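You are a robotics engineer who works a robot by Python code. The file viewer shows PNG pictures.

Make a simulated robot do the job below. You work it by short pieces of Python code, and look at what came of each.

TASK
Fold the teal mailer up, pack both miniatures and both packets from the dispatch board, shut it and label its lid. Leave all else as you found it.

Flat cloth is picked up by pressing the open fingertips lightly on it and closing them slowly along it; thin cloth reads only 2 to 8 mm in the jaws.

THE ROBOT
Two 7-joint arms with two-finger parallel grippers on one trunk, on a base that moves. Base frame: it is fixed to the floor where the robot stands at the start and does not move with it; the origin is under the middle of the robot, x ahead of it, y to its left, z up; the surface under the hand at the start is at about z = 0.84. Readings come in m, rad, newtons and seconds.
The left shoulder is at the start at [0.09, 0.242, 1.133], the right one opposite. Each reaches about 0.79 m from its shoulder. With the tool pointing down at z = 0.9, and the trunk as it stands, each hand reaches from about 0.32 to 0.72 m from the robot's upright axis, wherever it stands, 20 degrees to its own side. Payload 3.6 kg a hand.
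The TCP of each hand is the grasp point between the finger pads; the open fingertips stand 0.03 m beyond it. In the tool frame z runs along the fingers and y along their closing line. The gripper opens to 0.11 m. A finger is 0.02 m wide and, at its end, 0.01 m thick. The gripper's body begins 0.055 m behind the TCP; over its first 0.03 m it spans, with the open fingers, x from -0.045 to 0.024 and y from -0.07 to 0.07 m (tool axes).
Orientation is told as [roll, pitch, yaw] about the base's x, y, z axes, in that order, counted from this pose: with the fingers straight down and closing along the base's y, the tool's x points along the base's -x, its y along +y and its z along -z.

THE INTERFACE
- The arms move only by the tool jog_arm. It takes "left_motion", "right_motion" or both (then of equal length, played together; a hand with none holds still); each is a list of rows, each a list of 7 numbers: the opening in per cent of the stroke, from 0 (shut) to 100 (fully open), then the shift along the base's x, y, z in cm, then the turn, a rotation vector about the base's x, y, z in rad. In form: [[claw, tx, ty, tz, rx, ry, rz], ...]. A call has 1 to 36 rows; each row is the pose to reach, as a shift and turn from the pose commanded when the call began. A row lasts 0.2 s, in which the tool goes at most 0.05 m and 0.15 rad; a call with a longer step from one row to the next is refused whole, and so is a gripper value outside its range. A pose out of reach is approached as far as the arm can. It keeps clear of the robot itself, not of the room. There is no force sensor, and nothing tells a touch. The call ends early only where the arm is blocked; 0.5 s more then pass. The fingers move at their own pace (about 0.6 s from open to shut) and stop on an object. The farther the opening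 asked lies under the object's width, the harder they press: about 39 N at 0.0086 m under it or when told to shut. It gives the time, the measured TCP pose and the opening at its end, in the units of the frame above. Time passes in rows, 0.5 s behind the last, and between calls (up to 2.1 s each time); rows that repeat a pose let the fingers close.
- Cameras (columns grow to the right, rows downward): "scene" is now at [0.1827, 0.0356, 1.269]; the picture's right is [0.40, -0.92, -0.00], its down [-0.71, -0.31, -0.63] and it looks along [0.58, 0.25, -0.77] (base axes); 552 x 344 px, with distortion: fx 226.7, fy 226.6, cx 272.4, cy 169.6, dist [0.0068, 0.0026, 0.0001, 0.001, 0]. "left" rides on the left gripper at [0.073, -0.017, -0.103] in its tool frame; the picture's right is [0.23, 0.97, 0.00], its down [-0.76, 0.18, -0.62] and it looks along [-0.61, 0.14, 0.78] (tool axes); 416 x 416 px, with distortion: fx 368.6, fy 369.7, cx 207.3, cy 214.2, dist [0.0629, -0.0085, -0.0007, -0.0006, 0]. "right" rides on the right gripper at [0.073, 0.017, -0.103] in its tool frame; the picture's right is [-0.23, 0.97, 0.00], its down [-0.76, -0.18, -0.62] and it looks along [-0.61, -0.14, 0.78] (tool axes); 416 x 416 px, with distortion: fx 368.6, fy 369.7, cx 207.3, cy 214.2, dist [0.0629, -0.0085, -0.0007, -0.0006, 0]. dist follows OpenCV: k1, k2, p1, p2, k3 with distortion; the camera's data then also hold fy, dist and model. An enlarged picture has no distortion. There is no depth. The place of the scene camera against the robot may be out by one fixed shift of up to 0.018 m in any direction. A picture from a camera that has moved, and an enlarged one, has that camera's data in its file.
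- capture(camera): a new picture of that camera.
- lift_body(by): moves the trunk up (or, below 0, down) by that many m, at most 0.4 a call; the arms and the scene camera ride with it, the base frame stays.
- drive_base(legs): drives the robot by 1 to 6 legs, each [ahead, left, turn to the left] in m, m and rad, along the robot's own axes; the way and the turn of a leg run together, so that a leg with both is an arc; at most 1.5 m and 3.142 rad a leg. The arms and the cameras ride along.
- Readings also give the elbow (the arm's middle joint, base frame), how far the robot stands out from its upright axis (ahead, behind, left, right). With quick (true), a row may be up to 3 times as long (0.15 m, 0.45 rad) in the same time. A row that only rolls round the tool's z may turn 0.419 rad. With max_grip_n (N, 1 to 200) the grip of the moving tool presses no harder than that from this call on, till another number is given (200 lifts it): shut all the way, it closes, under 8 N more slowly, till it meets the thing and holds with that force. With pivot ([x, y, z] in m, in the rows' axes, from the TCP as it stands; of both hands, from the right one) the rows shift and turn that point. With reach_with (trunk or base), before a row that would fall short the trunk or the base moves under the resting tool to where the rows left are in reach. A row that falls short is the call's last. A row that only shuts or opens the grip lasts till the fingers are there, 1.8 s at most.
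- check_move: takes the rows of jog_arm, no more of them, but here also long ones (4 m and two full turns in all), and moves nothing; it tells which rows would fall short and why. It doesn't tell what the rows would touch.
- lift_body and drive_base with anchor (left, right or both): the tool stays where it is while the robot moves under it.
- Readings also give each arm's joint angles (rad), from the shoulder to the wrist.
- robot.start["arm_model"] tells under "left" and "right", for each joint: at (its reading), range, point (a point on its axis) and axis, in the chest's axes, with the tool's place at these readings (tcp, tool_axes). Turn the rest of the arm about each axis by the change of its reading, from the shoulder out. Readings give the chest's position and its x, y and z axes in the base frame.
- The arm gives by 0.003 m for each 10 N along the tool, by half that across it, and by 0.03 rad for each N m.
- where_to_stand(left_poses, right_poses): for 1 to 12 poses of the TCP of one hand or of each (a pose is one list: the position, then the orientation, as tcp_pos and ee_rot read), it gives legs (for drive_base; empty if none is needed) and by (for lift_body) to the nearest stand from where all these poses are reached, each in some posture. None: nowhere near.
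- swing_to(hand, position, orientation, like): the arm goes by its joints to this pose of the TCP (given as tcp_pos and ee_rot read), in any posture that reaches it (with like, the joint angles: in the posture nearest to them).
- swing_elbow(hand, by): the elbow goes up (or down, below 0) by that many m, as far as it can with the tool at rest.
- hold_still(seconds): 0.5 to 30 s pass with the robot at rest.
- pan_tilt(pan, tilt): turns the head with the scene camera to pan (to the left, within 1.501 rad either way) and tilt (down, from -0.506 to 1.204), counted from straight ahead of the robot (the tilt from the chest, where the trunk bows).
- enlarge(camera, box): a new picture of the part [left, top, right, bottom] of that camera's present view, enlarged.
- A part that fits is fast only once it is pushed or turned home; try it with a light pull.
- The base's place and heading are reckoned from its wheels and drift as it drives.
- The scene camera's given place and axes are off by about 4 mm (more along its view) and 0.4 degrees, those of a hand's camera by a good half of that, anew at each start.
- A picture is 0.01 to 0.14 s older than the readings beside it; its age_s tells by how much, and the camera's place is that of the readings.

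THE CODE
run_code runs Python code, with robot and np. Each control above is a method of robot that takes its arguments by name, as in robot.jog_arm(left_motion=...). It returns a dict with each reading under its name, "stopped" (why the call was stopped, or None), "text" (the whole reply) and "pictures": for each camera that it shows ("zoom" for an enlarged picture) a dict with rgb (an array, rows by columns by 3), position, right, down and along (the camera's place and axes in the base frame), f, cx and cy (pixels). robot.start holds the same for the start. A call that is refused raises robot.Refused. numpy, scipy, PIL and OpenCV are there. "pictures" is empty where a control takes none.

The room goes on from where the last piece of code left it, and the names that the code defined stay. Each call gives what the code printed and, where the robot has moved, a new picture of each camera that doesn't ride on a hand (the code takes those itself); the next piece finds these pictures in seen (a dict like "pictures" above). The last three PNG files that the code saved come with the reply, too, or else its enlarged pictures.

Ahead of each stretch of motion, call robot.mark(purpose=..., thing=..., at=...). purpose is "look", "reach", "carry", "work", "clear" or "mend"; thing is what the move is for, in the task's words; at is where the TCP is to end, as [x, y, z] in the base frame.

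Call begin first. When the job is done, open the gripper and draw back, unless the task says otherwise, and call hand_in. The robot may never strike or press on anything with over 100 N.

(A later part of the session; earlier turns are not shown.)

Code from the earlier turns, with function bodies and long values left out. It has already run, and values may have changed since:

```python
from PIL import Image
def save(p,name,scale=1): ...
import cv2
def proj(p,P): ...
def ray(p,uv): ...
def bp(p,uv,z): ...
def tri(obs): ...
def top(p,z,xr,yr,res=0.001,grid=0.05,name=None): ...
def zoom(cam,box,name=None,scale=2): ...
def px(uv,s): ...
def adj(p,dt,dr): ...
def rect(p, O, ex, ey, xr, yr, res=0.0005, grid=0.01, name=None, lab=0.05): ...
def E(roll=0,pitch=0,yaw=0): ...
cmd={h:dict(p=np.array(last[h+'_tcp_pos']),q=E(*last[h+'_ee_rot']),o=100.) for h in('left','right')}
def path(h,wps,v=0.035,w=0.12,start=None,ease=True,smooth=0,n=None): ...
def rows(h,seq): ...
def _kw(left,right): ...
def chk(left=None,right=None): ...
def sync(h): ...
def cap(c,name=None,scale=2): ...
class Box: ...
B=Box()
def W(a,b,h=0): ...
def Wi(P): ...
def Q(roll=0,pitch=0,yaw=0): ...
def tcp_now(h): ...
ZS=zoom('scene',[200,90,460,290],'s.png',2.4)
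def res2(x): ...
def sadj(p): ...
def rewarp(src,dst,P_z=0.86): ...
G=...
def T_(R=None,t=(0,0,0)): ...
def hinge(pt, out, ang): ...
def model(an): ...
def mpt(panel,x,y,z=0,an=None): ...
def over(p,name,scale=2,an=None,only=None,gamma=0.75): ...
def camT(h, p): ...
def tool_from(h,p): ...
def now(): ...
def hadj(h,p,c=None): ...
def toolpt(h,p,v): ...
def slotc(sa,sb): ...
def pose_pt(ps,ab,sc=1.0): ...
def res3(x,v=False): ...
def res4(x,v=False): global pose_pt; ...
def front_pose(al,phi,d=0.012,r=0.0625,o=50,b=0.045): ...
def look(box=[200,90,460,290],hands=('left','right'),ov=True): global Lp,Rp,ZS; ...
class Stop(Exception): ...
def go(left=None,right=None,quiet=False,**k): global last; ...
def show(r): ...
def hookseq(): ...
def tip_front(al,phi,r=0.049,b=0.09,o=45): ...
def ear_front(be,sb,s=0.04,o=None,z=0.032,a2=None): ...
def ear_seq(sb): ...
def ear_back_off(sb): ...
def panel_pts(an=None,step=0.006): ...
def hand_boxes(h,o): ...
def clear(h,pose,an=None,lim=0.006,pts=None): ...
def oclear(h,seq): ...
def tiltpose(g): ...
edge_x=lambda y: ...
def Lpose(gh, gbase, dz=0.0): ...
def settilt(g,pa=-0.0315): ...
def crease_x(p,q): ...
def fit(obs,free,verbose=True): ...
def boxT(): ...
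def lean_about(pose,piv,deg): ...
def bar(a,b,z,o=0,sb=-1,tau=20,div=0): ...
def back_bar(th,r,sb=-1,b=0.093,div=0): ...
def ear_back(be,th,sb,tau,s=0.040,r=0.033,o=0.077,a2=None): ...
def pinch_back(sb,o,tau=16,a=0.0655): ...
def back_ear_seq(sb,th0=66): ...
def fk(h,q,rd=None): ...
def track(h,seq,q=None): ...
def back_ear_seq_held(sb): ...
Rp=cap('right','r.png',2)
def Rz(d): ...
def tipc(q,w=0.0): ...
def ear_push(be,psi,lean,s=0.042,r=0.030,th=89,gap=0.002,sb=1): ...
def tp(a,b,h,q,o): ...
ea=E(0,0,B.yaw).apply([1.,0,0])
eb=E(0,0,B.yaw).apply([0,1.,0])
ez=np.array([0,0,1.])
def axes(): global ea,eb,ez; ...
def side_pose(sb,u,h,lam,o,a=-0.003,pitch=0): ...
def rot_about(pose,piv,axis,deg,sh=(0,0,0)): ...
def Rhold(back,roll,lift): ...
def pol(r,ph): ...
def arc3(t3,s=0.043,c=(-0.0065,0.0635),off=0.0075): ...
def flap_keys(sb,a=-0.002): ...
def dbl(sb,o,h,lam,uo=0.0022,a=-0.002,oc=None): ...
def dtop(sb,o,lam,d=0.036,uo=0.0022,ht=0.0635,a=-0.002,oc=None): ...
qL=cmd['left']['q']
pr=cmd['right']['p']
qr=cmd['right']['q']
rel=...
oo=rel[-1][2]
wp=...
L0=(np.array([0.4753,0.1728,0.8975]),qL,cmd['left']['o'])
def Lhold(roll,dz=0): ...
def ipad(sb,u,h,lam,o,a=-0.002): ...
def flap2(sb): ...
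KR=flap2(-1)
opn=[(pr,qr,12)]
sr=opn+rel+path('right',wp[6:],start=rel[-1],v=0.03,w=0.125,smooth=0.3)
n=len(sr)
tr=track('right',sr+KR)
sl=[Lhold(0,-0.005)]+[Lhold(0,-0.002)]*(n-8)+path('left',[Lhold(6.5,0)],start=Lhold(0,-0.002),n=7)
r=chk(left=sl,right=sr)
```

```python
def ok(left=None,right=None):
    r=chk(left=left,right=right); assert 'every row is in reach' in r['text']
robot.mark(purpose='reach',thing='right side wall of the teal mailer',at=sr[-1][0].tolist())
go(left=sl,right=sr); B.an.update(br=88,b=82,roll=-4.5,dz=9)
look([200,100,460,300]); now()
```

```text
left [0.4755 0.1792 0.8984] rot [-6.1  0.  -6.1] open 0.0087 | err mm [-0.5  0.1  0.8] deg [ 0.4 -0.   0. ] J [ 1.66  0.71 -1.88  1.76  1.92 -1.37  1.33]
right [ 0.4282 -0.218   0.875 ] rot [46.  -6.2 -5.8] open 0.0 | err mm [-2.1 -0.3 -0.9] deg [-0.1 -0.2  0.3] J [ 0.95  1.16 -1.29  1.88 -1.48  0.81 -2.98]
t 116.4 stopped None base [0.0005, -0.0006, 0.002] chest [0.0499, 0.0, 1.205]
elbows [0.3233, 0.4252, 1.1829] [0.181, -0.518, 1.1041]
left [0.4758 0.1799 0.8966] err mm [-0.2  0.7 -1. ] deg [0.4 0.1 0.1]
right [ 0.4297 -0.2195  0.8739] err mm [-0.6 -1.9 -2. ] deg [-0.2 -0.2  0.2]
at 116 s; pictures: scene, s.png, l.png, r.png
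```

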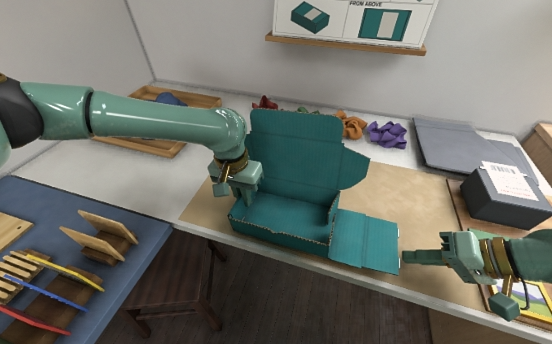

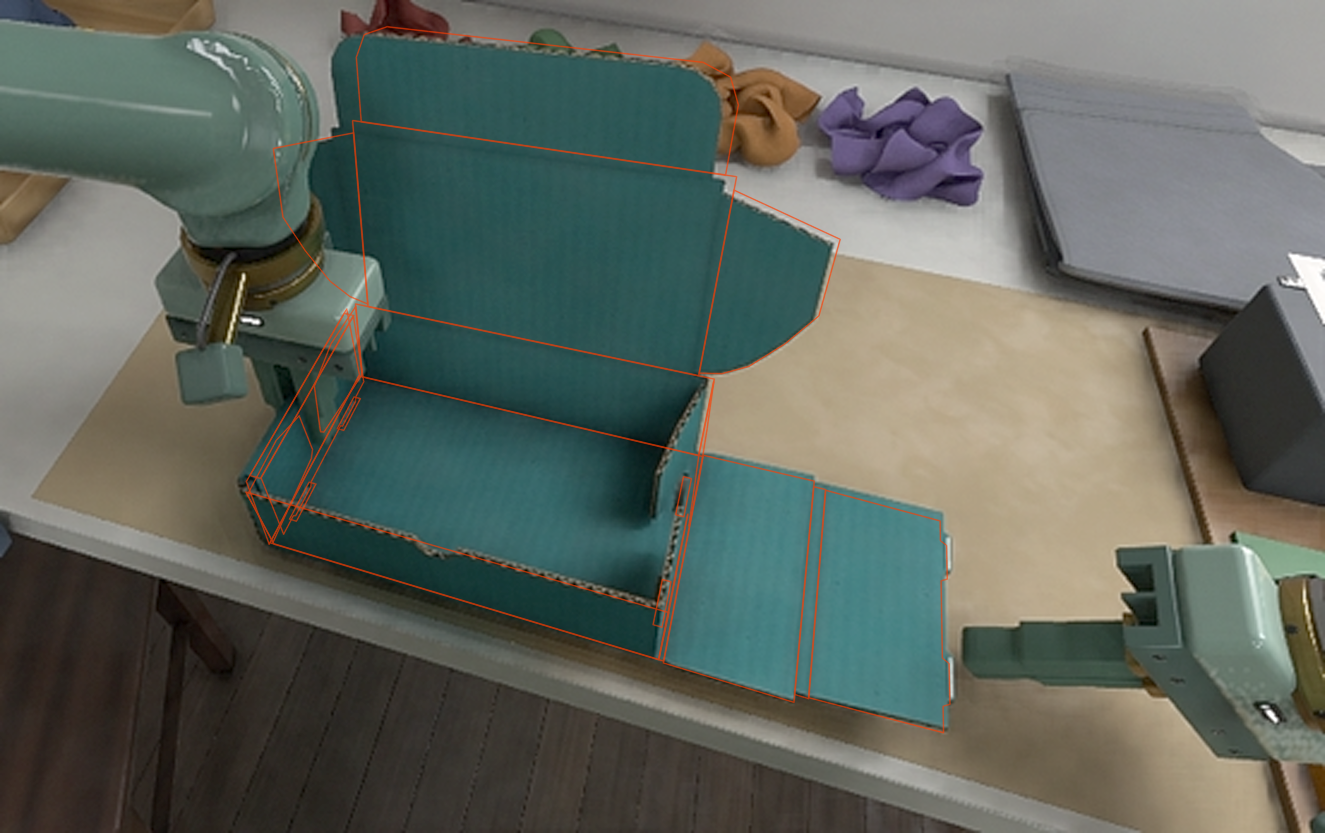

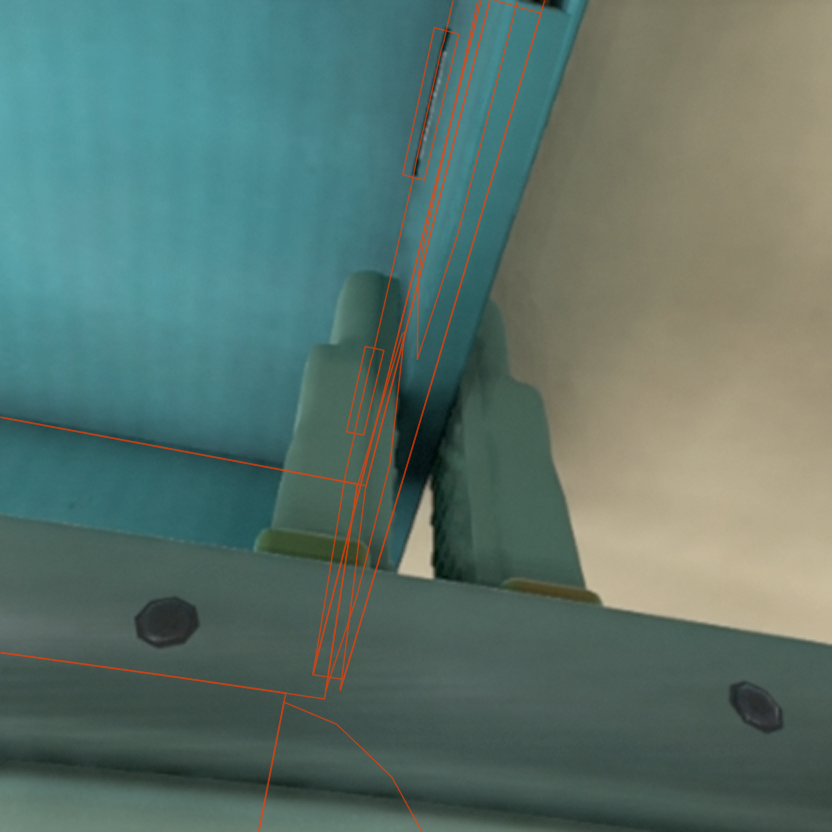

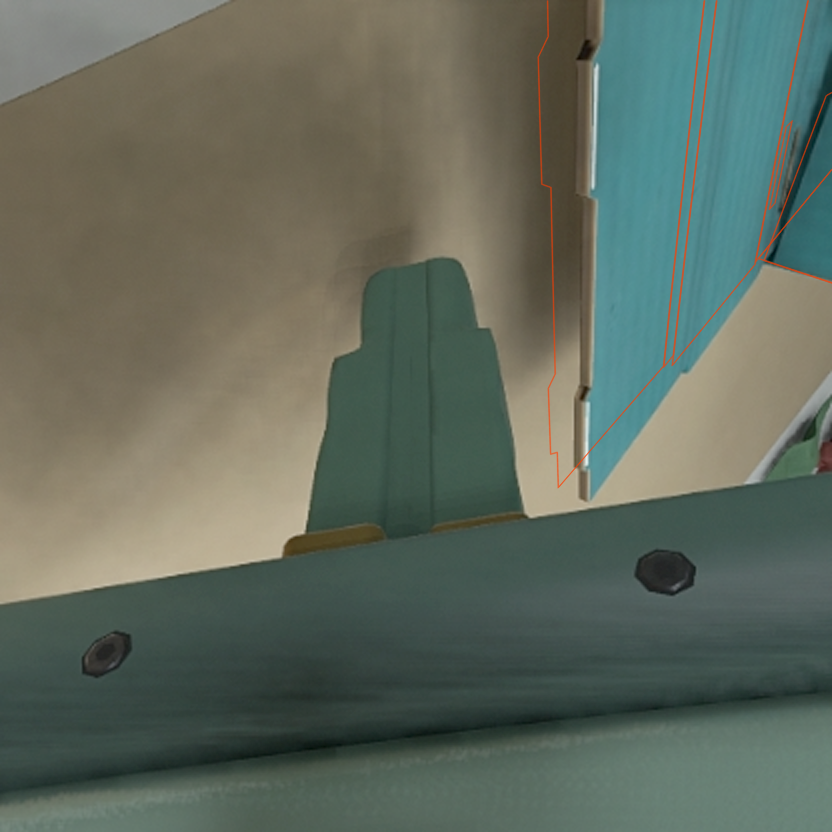

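```python
obs=[(ZS,2.4,'wr',(0.0525,0.103),(833,243)),(ZS,2.4,'lid',(0.1285,-0.1017),(725,176)),(ZS,2.4,'lid',(0.1285,0.1017),(333,129)),(ZS,2.4,'b',(0.0615,-0.1103),(706,378)),
(ZS,2.4,'ir',(0.06,0.06),(943,513)),(ZS,2.4,'ir',(0.06,-0.06),(948,728)),(ZS,2.4,'f',(0.0625,0.1103),(662,607)),(ZS,2.4,'f',(0.0625,-0.1103),(247,490)),(ZS,2.4,'f',(0,0.1103),(659,659)),
(ZS,2.4,'br',(0.061,0.044),(657,472)),(ZS,2.4,'fr',(0.061,-0.044),(681,505)),
(Rp,2,'ir',(0.063,-0.045),(589,60)),(Rp,2,'ir',(0.063,-0.024),(586,194)),(Rp,2,'ir',(0.063,0.024),(584,402)),(Rp,2,'ir',(0.063,0.045),(582,466)),(Rp,2,'ir',(0.06,0.06),(590,499)),(Rp,2,'or',(0.063,0.067),(690,371)),(Rp,2,'base',(0.066,-0.1128),(764,263))]
for p,s,pn,xy,uv in obs[9:11]: print(pn,xy,np.round((proj(p,mpt(pn,*xy))+0.5)*s-0.5),uv)
fit(obs,['x','y','yaw','f','b','lid','roll','tilt','dz','or','br','fr'])
print(Wi(mpt('ir',0.06,0)),Wi(mpt('base',0,-0.1128)),Wi(mpt('base',0,0.1128)))
over(Rp,'r.png'); over(ZS,'s.png',2.4)
```

```text
br (0.061, 0.044) [699. 478.] (657, 472)
fr (0.061, -0.044) [687. 514.] (681, 505)
{'x': 0.465, 'y': 0.0628, 'yaw': -0.1067, 'f': 85.0276, 'b': 86.226, 'lid': -1.9462, 'roll': -5.9373, 'tilt': -0.0104, 'dz': 9.3887, 'or': 0.9662, 'br': 106.7946, 'fr': 92.2141} res [[-0.7, -1.1], [-0.5, 1.6], [1.7, 0.5], [1.7, 0.6], [0.2, -0.7], [-0.1, -1.5], [1.4, -0.8], [-1.0, 0.6], [-0.3, -1.2], [0.0, -0.1], [-0.2, 1.2], [-0.3, 0.5], [0.1, -1.0], [-0.1, -0.9], [0.6, 0.3], [-0.7, 0.4], [0.4, -0.3], [0.4, 0.2]]
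[ 0.     -0.2422  0.0368] [ 0.     -0.1129  0.0211] [-0.      0.1129 -0.0024]
at 116 s; pictures: r.png, s.png
```

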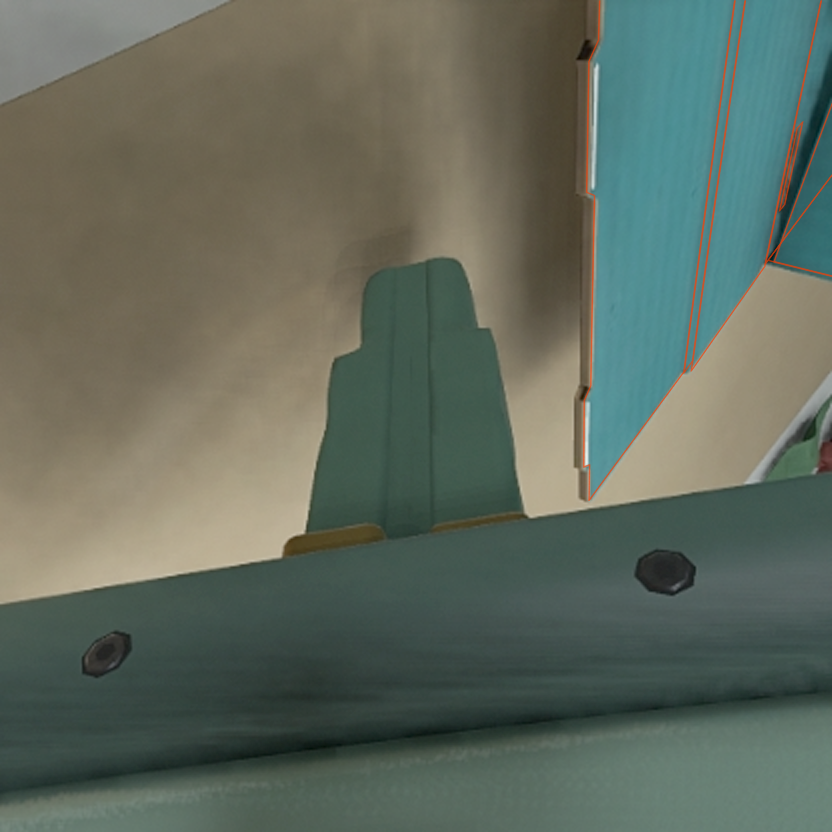

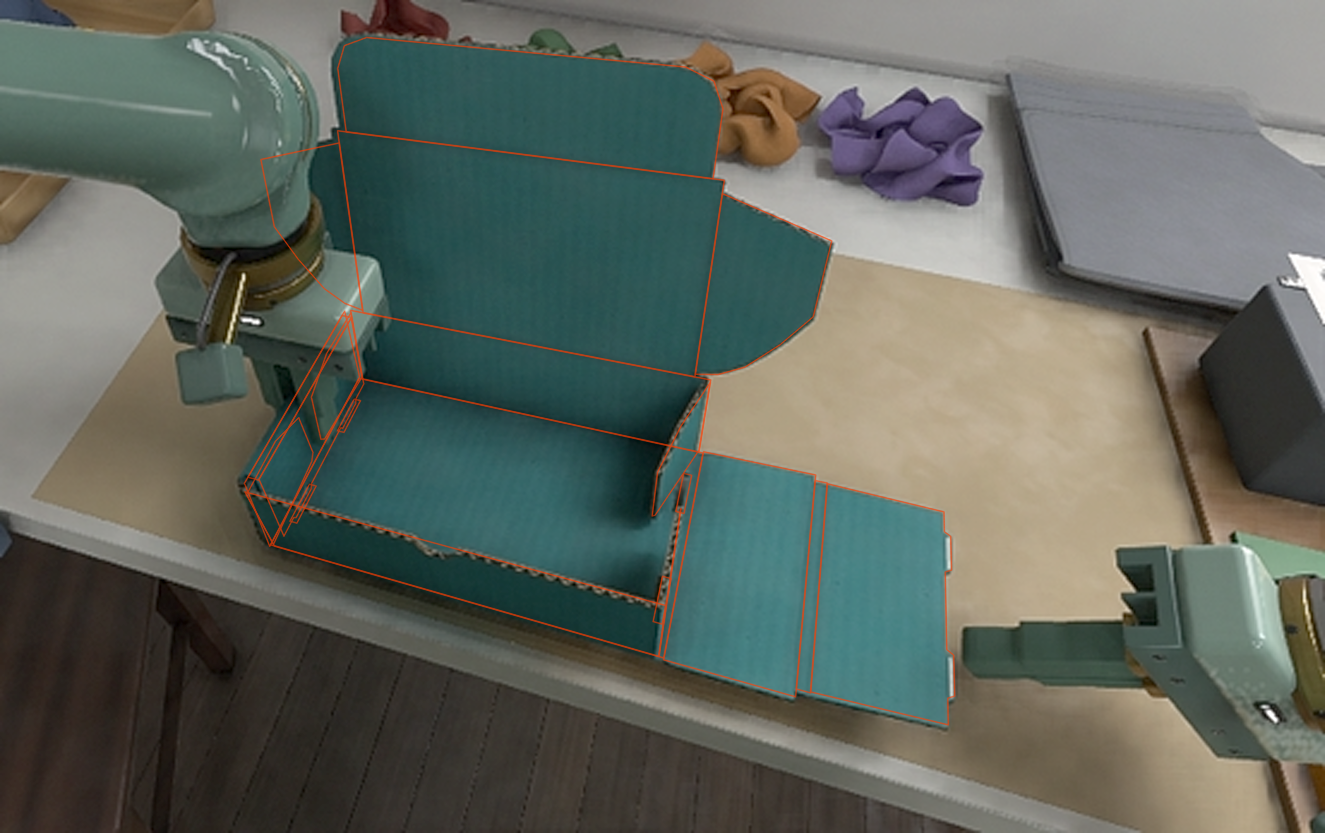

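```python
cmd['right']['p']=cmd['right']['p']+[-0.001,-0.001,-0.001]
B.c=np.array([0.465,0.0620]); B.yaw=-0.1067; axes(); B.an.update(roll=0,tilt=0,dz=0); B.an['or']=0
KR=flap2(-1)
s0=[side_pose(-1,0.138,0.018,46,0,-0.002,-6),side_pose(-1,0.123,0.021,46,0,-0.002,-6),side_pose(-1,0.116,0.030,46,0,-0.002,-6)]
s0+=path('right',[side_pose(-1,*pol(0.117,22),46,0,-0.002,-6)]+KR[3:6],start=s0[-1],v=0.018,ease=False)
sr=s0+path('right',KR[6:11],start=s0[-1],v=0.015,w=0.1,ease=False)
Lt=Lhold(6.5,0); sl=[Lt]*3+path('left',[Lhold(0,-0.003)],start=Lt,n=4)
print(len(sr)); ok(left=sl+[sl[-1]]*(len(sr)-len(sl)),right=sr)
robot.mark(purpose='work',thing='right side wall of the teal mailer (raise it and roll it over)',at=sr[-1][0].tolist())
go(left=sl,right=sr); B.an.update(sr=45,ir=45); B.an['or']=91
look([200,100,460,300]); now()
```

```text
16
every row is in reach
left [0.4731 0.1739 0.8976] rot [ 0.  -0.2 -5.8] open 0.0087 | err mm [-2.2  1.1  3.1] deg [-0.  -0.2  0.3] J [ 1.69  0.64 -1.92  1.76  1.91 -1.44  1.45]
right [ 0.4526 -0.0414  0.9263] rot [18.4 -0.2 -6. ] open 0.0619 | err mm [0.8 0.8 1. ] deg [ 0.4 -0.2  0.2] J [ 1.45  0.52 -1.57  1.82 -2.16  1.41 -2.15]
t 120.2 stopped None base [0.0005, -0.0006, 0.002] chest [0.0476, -0.0001, 1.2046]
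elbows [0.3337, 0.4075, 1.1891] [0.3401, -0.3708, 1.1317]
left [0.4737 0.1733 0.8975] err mm [-1.6  0.5  3. ] deg [-0.   0.1  0.4]
right [ 0.4534 -0.0414  0.925 ] err mm [ 1.6  0.8 -0.3] deg [ 0.5 -0.   0.3]
at 121 s; pictures: scene, s.png, l.png, r.png
```

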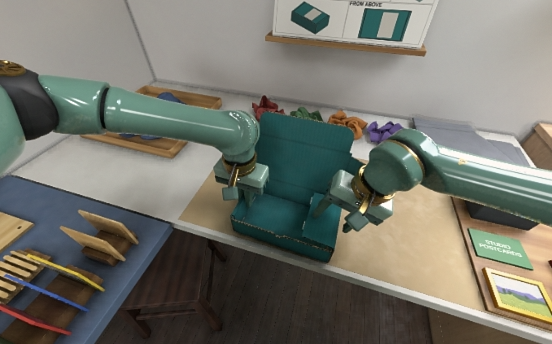

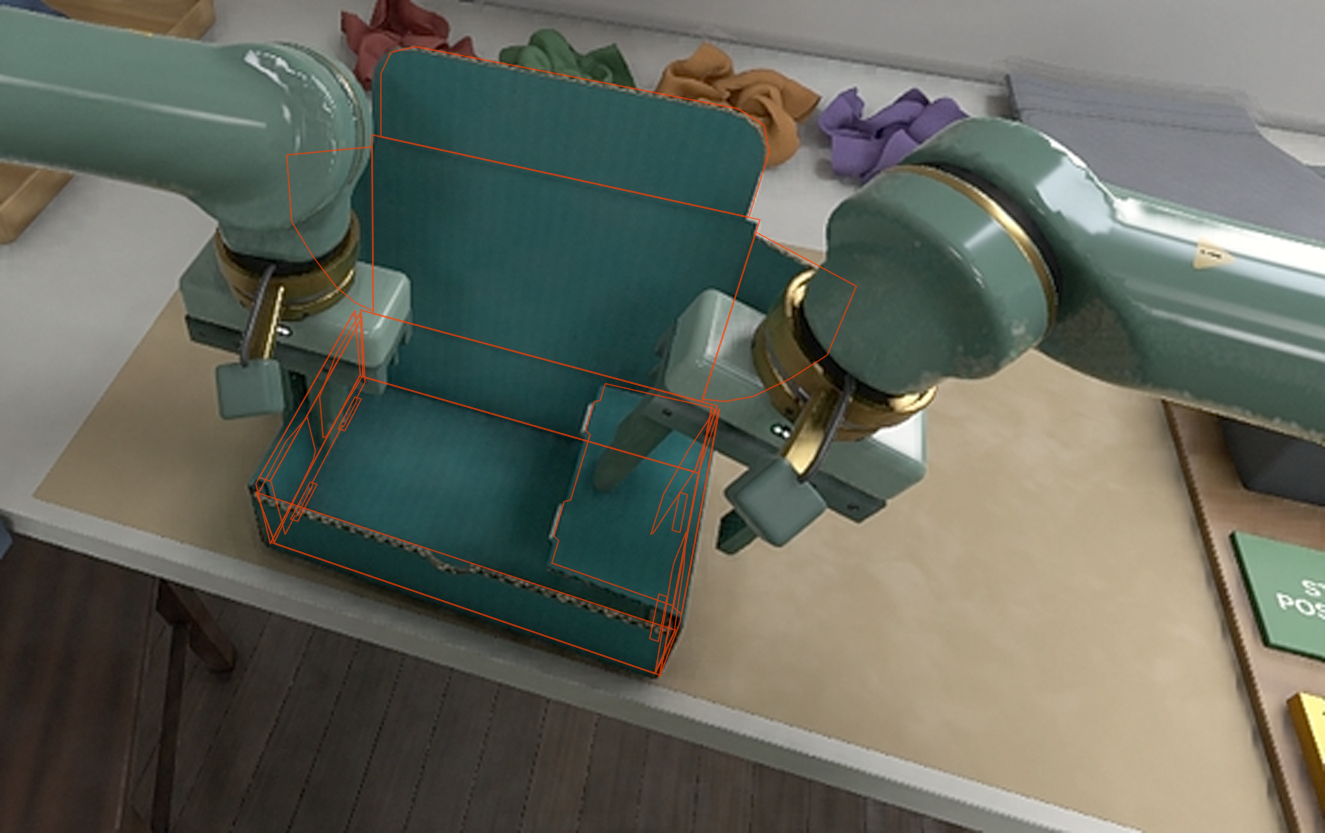

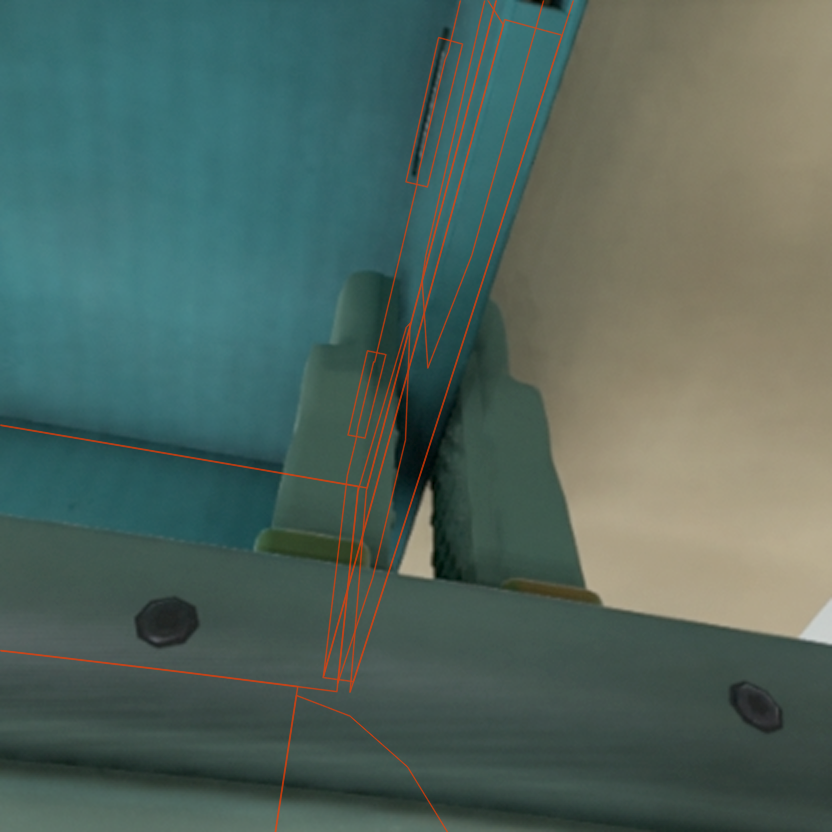

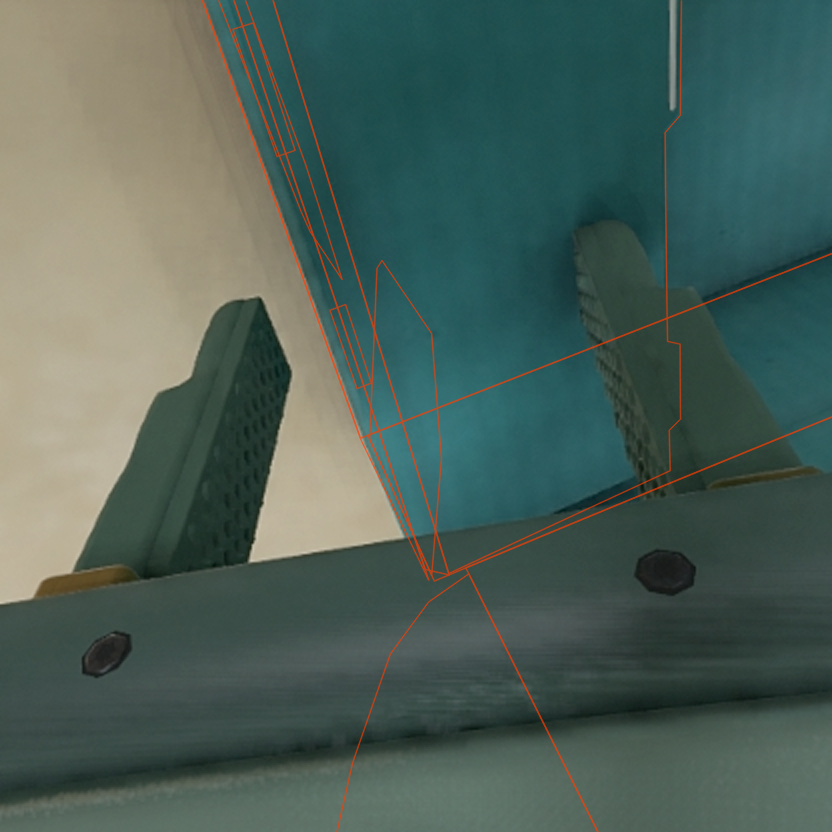

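```python
cmd['right']['p']=cmd['right']['p']+[0.001,0.0008,0.0003]
B.c=np.array([0.4645,0.0618]); axes(); KR=flap2(-1)
sr=path('right',KR[11:17],v=0.009,w=0.085)
print(len(sr),[round(p[2]*1.1,1) for p in sr]); ok(right=sr)
robot.mark(purpose='work',thing='right inner wall of the teal mailer (push it down over the ears)',at=sr[-1][0].tolist())
go(right=sr); B.an.update(sr=82,ir=80)
look([200,100,460,300]); now()
ZL=hadj('left',zoom('left',[0,0,208,208]))
```

```text
7 [59.3, 53.2, 47.8, 42.4, 37.8, 31.8, 26.5]
every row is in reach
left [0.4731 0.1738 0.8976] rot [-0.1 -0.2 -5.8] open 0.0087 | err mm [-2.2  1.   3.1] deg [-0.1 -0.2  0.3] J [ 1.69  0.64 -1.92  1.76  1.91 -1.44  1.45]
right [ 0.4515 -0.0396  0.9014] rot [-7.2  0.  -5.8] open 0.0245 | err mm [-0.1  0.7  1.9] deg [ 0.3 -0.   0.3] J [ 1.61  0.22 -1.82  1.59 -2.2   1.72 -2.17]
t 122.2 stopped None base [0.0005, -0.0006, 0.002] chest [0.0477, 0.0003, 1.2046]
elbows [0.3337, 0.4075, 1.1891] [0.3749, -0.2835, 1.1687]
left [0.4737 0.1732 0.8975] err mm [-1.6  0.4  3. ] deg [-0.1  0.1  0.4]
right [ 0.4526 -0.0386  0.902 ] err mm [1.1 1.6 2.4] deg [ 0.2 -0.   0.4]
at 122 s; pictures: scene, s.png, l.png, r.png
```

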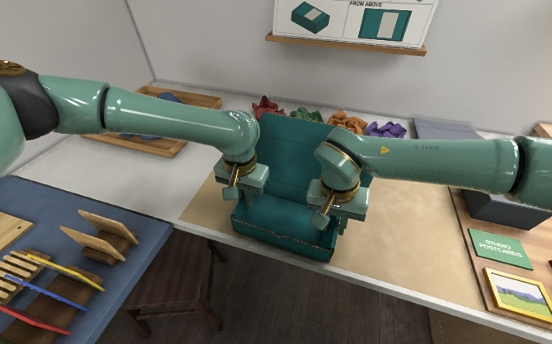

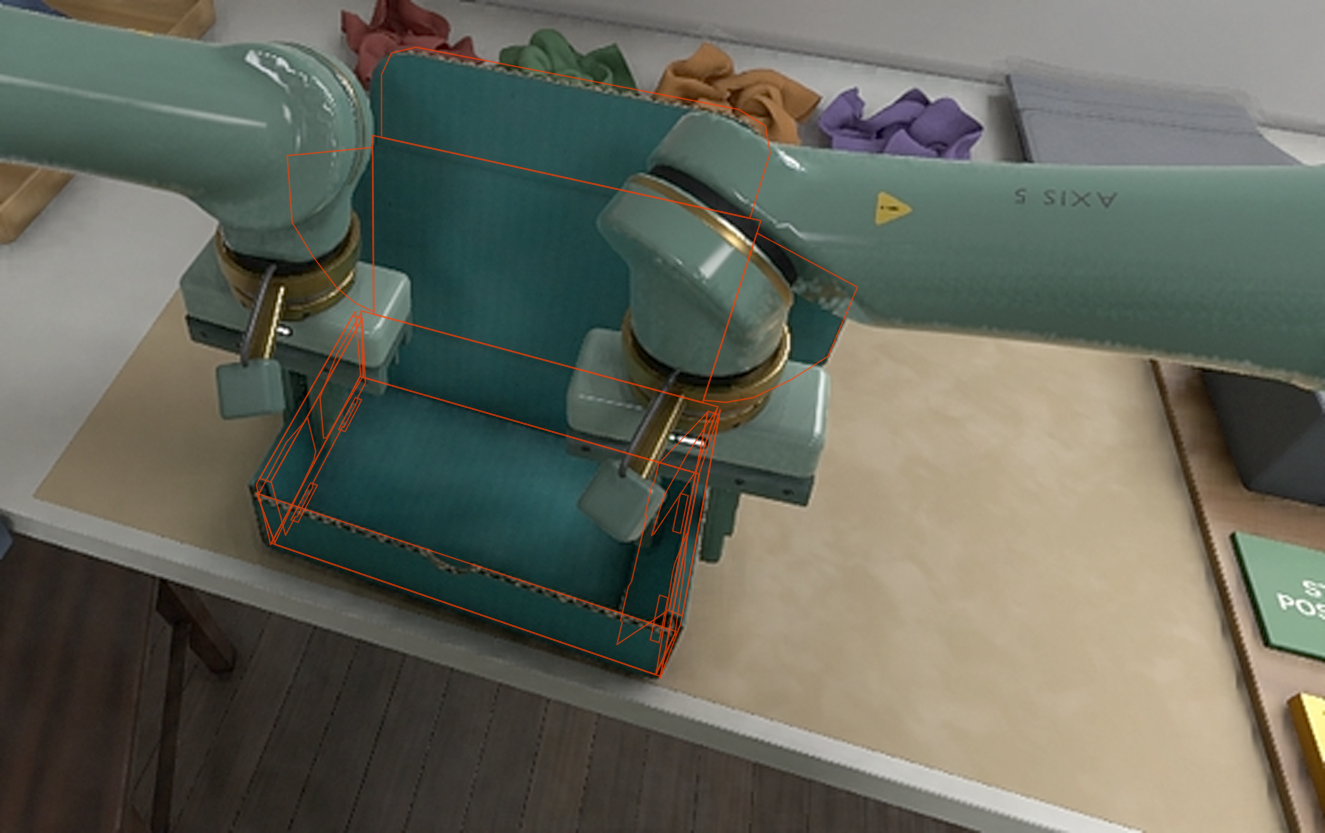

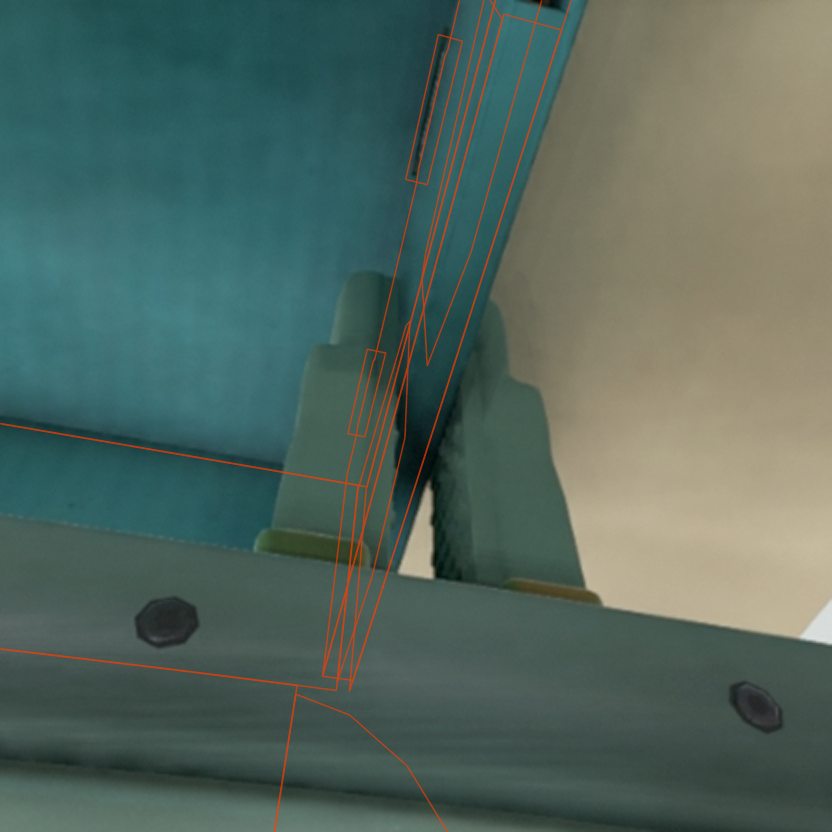

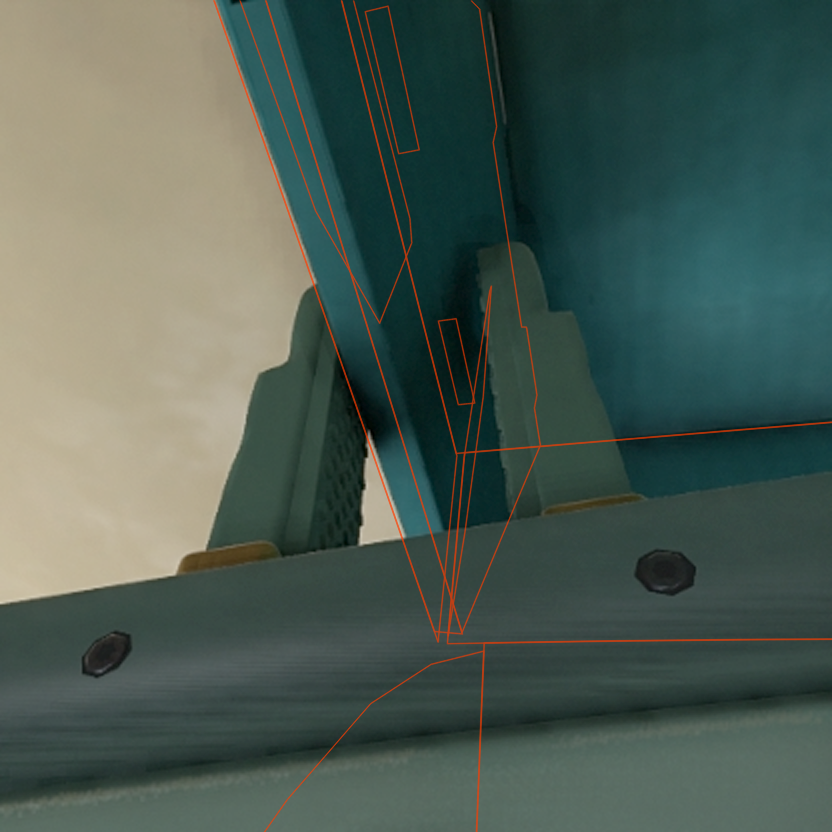

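```python
cmd['right']['p']=cmd['right']['p']+[0.0005,0.001,0.002]
sr=[dtop(-1,0.0215,-6.3,d=0.0345),dtop(-1,0.018,-4.8,d=0.0345),dtop(-1,0.0148,-3.0,d=0.035),dtop(-1,0.012,-1.2,d=0.0355,oc=0.0115),dtop(-1,0.010,0,oc=0.0082),dtop(-1,0.010,0,oc=0.0082)]
robot.mark(purpose='work',thing='right inner wall of the teal mailer (press it out against the ears)',at=sr[-1][0].tolist())
go(right=sr); B.an.update(sr=90,ir=90,br=90,fr=90); B.an['or']=90
Rp=hadj('right',cap('right')); over(Rp,'r.png',only=['none']); now()
ZR=hadj('right',zoom('right',[130,0,240,110])); over(ZR,'l.png',2,only=['none'])
Z2=sadj(zoom('scene',[270,205,350,265])); over(Z2,'s.png',2,only=['none'])
```

```text
left [0.4739 0.1723 0.8972] rot [-0.1 -0.1 -5.9] open 0.0087 | err mm [-1.4 -0.5  2.7] deg [-0.1 -0.   0.2] J [ 1.69  0.64 -1.92  1.76  1.91 -1.44  1.45]
right [ 0.4497 -0.0464  0.9027] rot [ 0.6 -0.3 -5.9] open 0.0098 | err mm [-1.1  1.   2. ] deg [ 0.6 -0.4  0.2] J [ 1.57  0.34 -1.75  1.7  -2.21  1.61 -2.14]
t 123.4 stopped None base [0.0005, -0.0006, 0.002] chest [0.0476, 0.0001, 1.2046]
elbows [0.3319, 0.4067, 1.1888] [0.3629, -0.3178, 1.1557]
left [0.475  0.1725 0.897 ] err mm [-0.3 -0.3  2.5] deg [-0.1  0.1  0.3]
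right [ 0.4497 -0.0473  0.9022] err mm [-1.1  0.1  1.5] deg [ 0.7 -0.3  0.1]
at 123 s; pictures: scene, r.png, l.png, s.png
```

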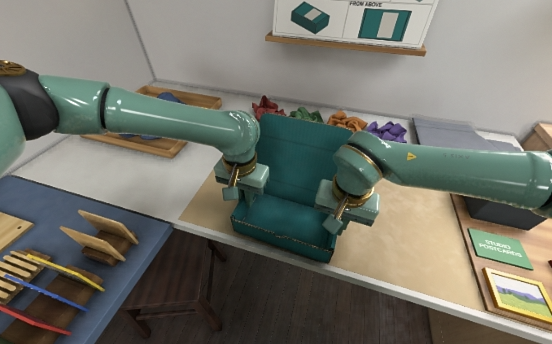

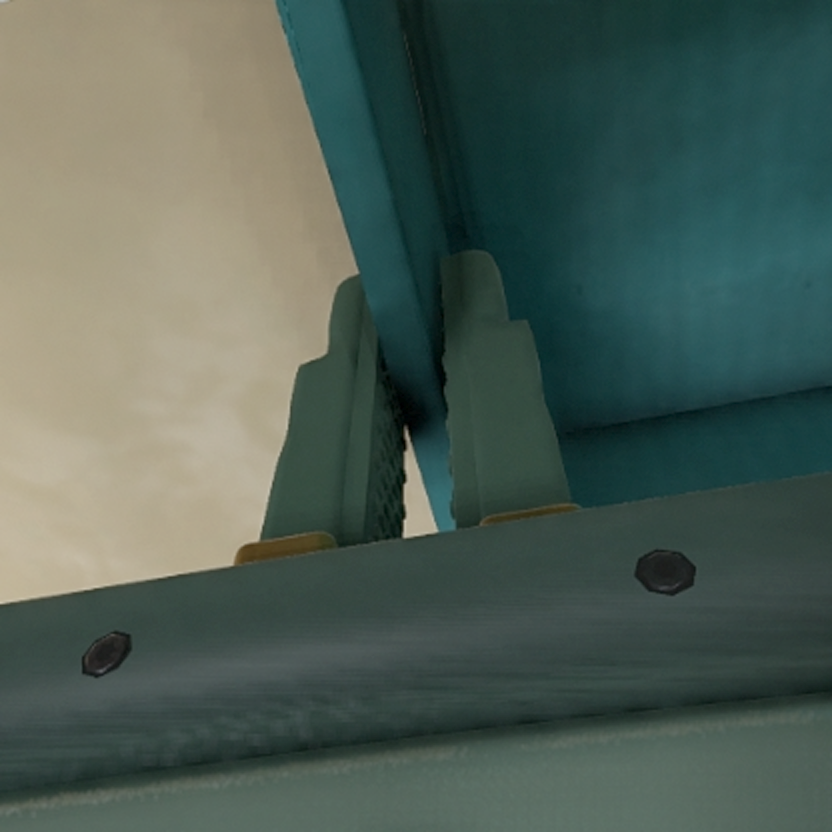

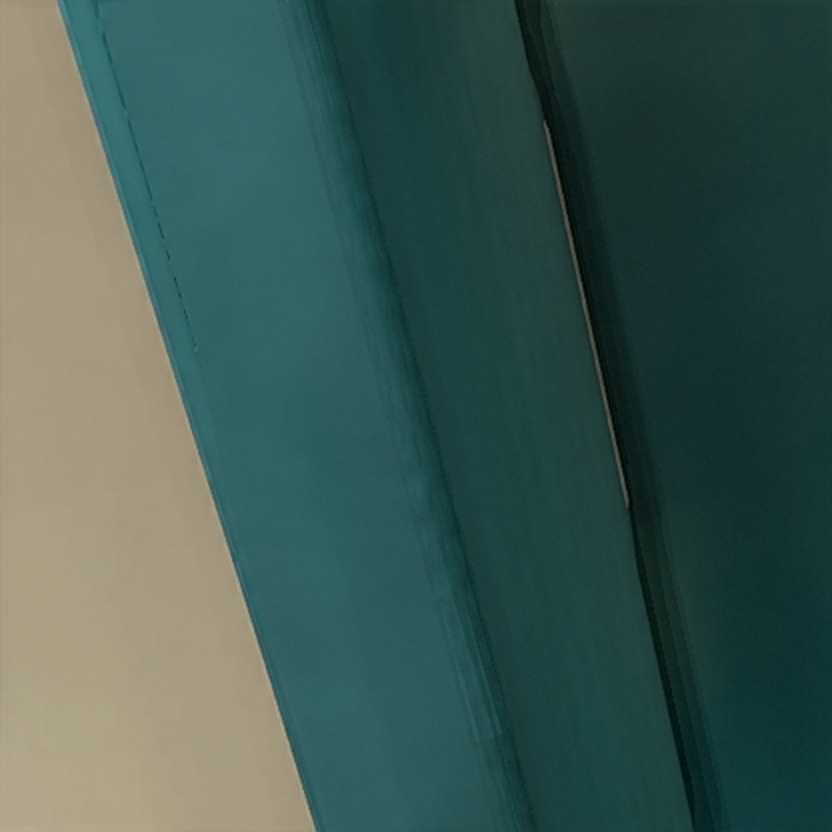

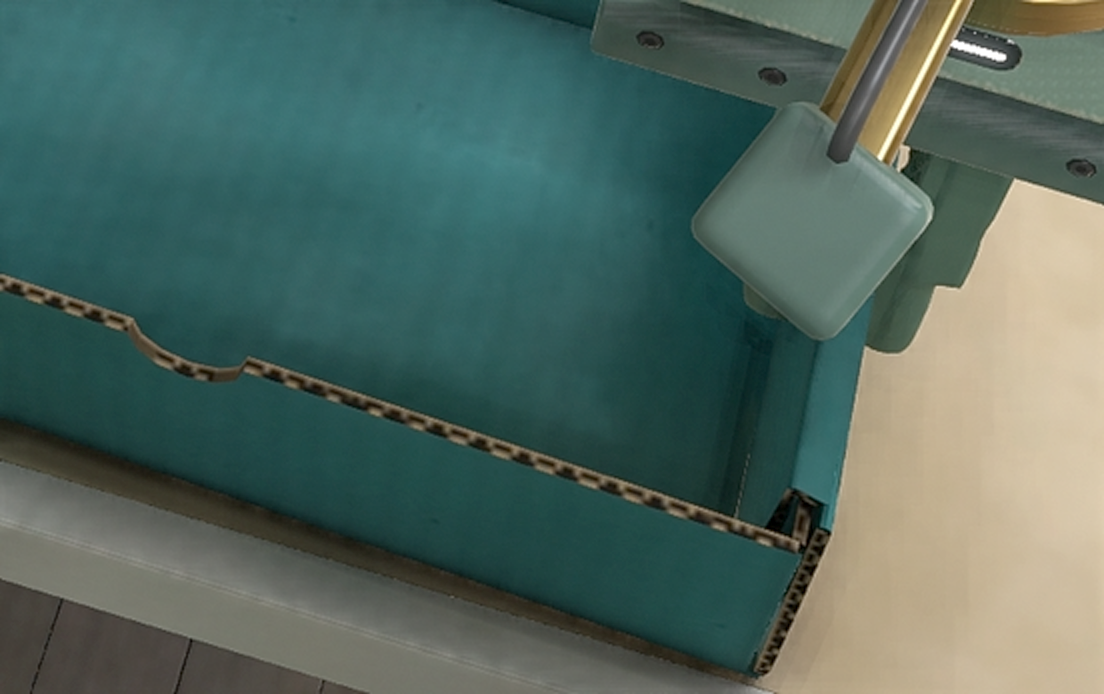

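```python
X,res=tri([(ZR,px((628,505),2)),(Z2,px((749,455),2))]); print('bead',Wi(X),res)
for h in(0,0.003,0.006): print(np.round(Wi(bp(ZR,[px((628,505),2),px((545,120),2)],B.z+h)),4))
def bright(p,name,scale=2,g=0.5,gain=1.0):
    im=cv2.resize(p['rgb'],None,fx=scale,fy=scale,interpolation=cv2.INTER_CUBIC); Image.fromarray(np.clip(255*(gain*im/255.)**g,0,255).astype(np.uint8)).save(name)
bright(ZR,'l.png',2,0.5,1.5)
Z3=sadj(zoom('scene',[312,235,342,262])); bright(Z3,'s.png',2,0.55,1.3)
```

```text
bead [-0.0233 -0.1033 -0.0059] [array([ 1.2, -0.2]), array([0.4, 0.1])]
[[-0.0252 -0.1031  0.    ]
 [-0.0454 -0.1031  0.    ]]
[[-0.0261 -0.103   0.003 ]
 [-0.046  -0.103   0.003 ]]
[[-0.027  -0.1029  0.006 ]
 [-0.0466 -0.1028  0.006 ]]
at 123 s; pictures: l.png, s.png
```

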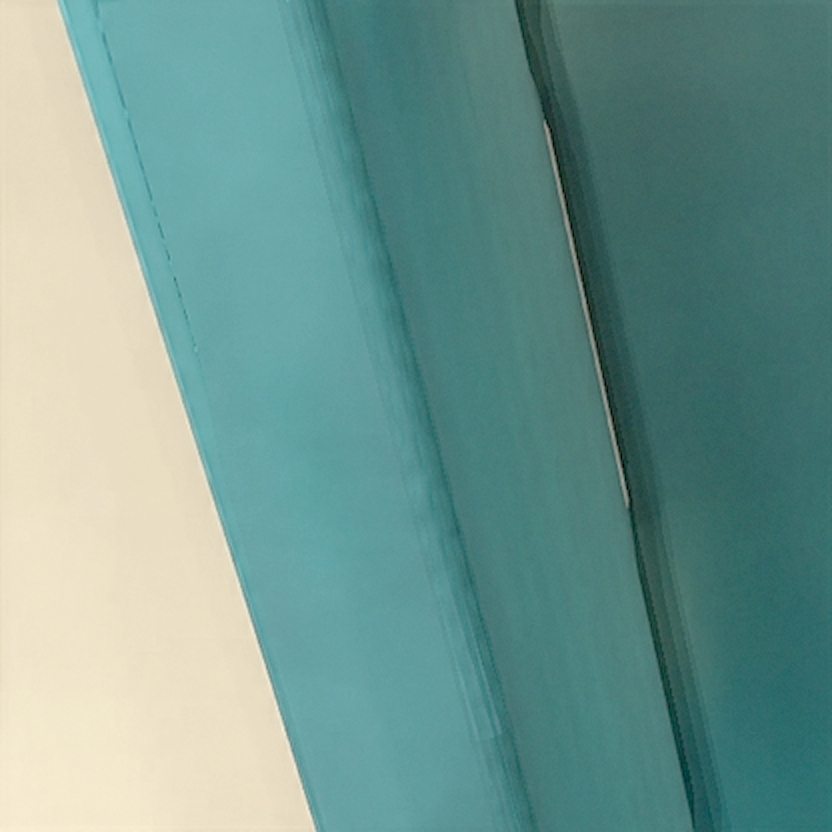

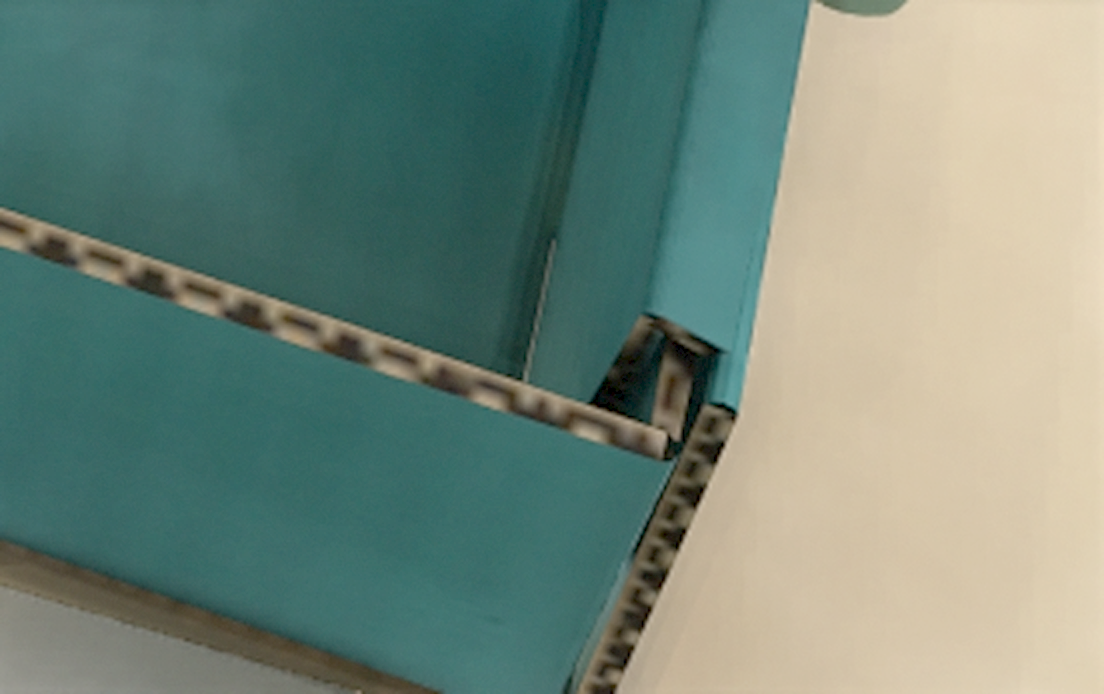

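```python
pR=cmd['right']['p'].copy(); qR=cmd['right']['q']
print('inner pad b',Wi(tool_from('right',cap('right'))[0])[1]+0.0049)
qq=Q(roll=-1.0)
sr=[(pR-s*eb-d*ez,qq,0.0148/0.0011) for s,d in((0.0015,0),(0.004,0),(0.0062,0),(0.007,0.0015),(0.007,0.004),(0.007,0.007),(0.007,0.007))]
robot.mark(purpose='work',thing='right inner wall of the teal mailer (press it out and down so the tabs click)',at=sr[-1][0].tolist())
go(right=sr); now()
Rp=hadj('right',cap('right')); bright(Rp,'r.png',2,0.7)
ZR=hadj('right',zoom('right',[130,0,240,110])); bright(ZR,'l.png',2,0.5,1.5)
Z3=sadj(zoom('scene',[312,235,342,262])); bright(Z3,'s.png',2,0.55,1.3)
```

```text
inner pad b -0.1051452260882564
left [0.4736 0.1719 0.8981] rot [-0.2  0.  -5.9] open 0.0087 | err mm [-1.7 -0.9  3.6] deg [-0.2  0.   0.2] J [ 1.69  0.63 -1.92  1.76  1.91 -1.44  1.45]
right [ 0.4484 -0.0509  0.8973] rot [-0.2 -0.3 -5.7] open 0.0163 | err mm [-1.7  3.4  3.6] deg [ 0.8 -0.4  0.4] J [ 1.57  0.34 -1.77  1.69 -2.22  1.61 -2.14]
t 125.0 stopped None base [0.0005, -0.0006, 0.002] chest [0.0475, 0.0003, 1.2046]
elbows [0.3318, 0.407, 1.1915] [0.3661, -0.3201, 1.1551]
left [0.4737 0.1707 0.8978] err mm [-1.6 -2.1  3.3] deg [-0.2  0.1  0.4]
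right [ 0.4497 -0.0518  0.8968] err mm [-0.3  2.5  3.1] deg [ 0.7 -0.1  0.3]
at 125 s; pictures: scene, r.png, l.png, s.png
```

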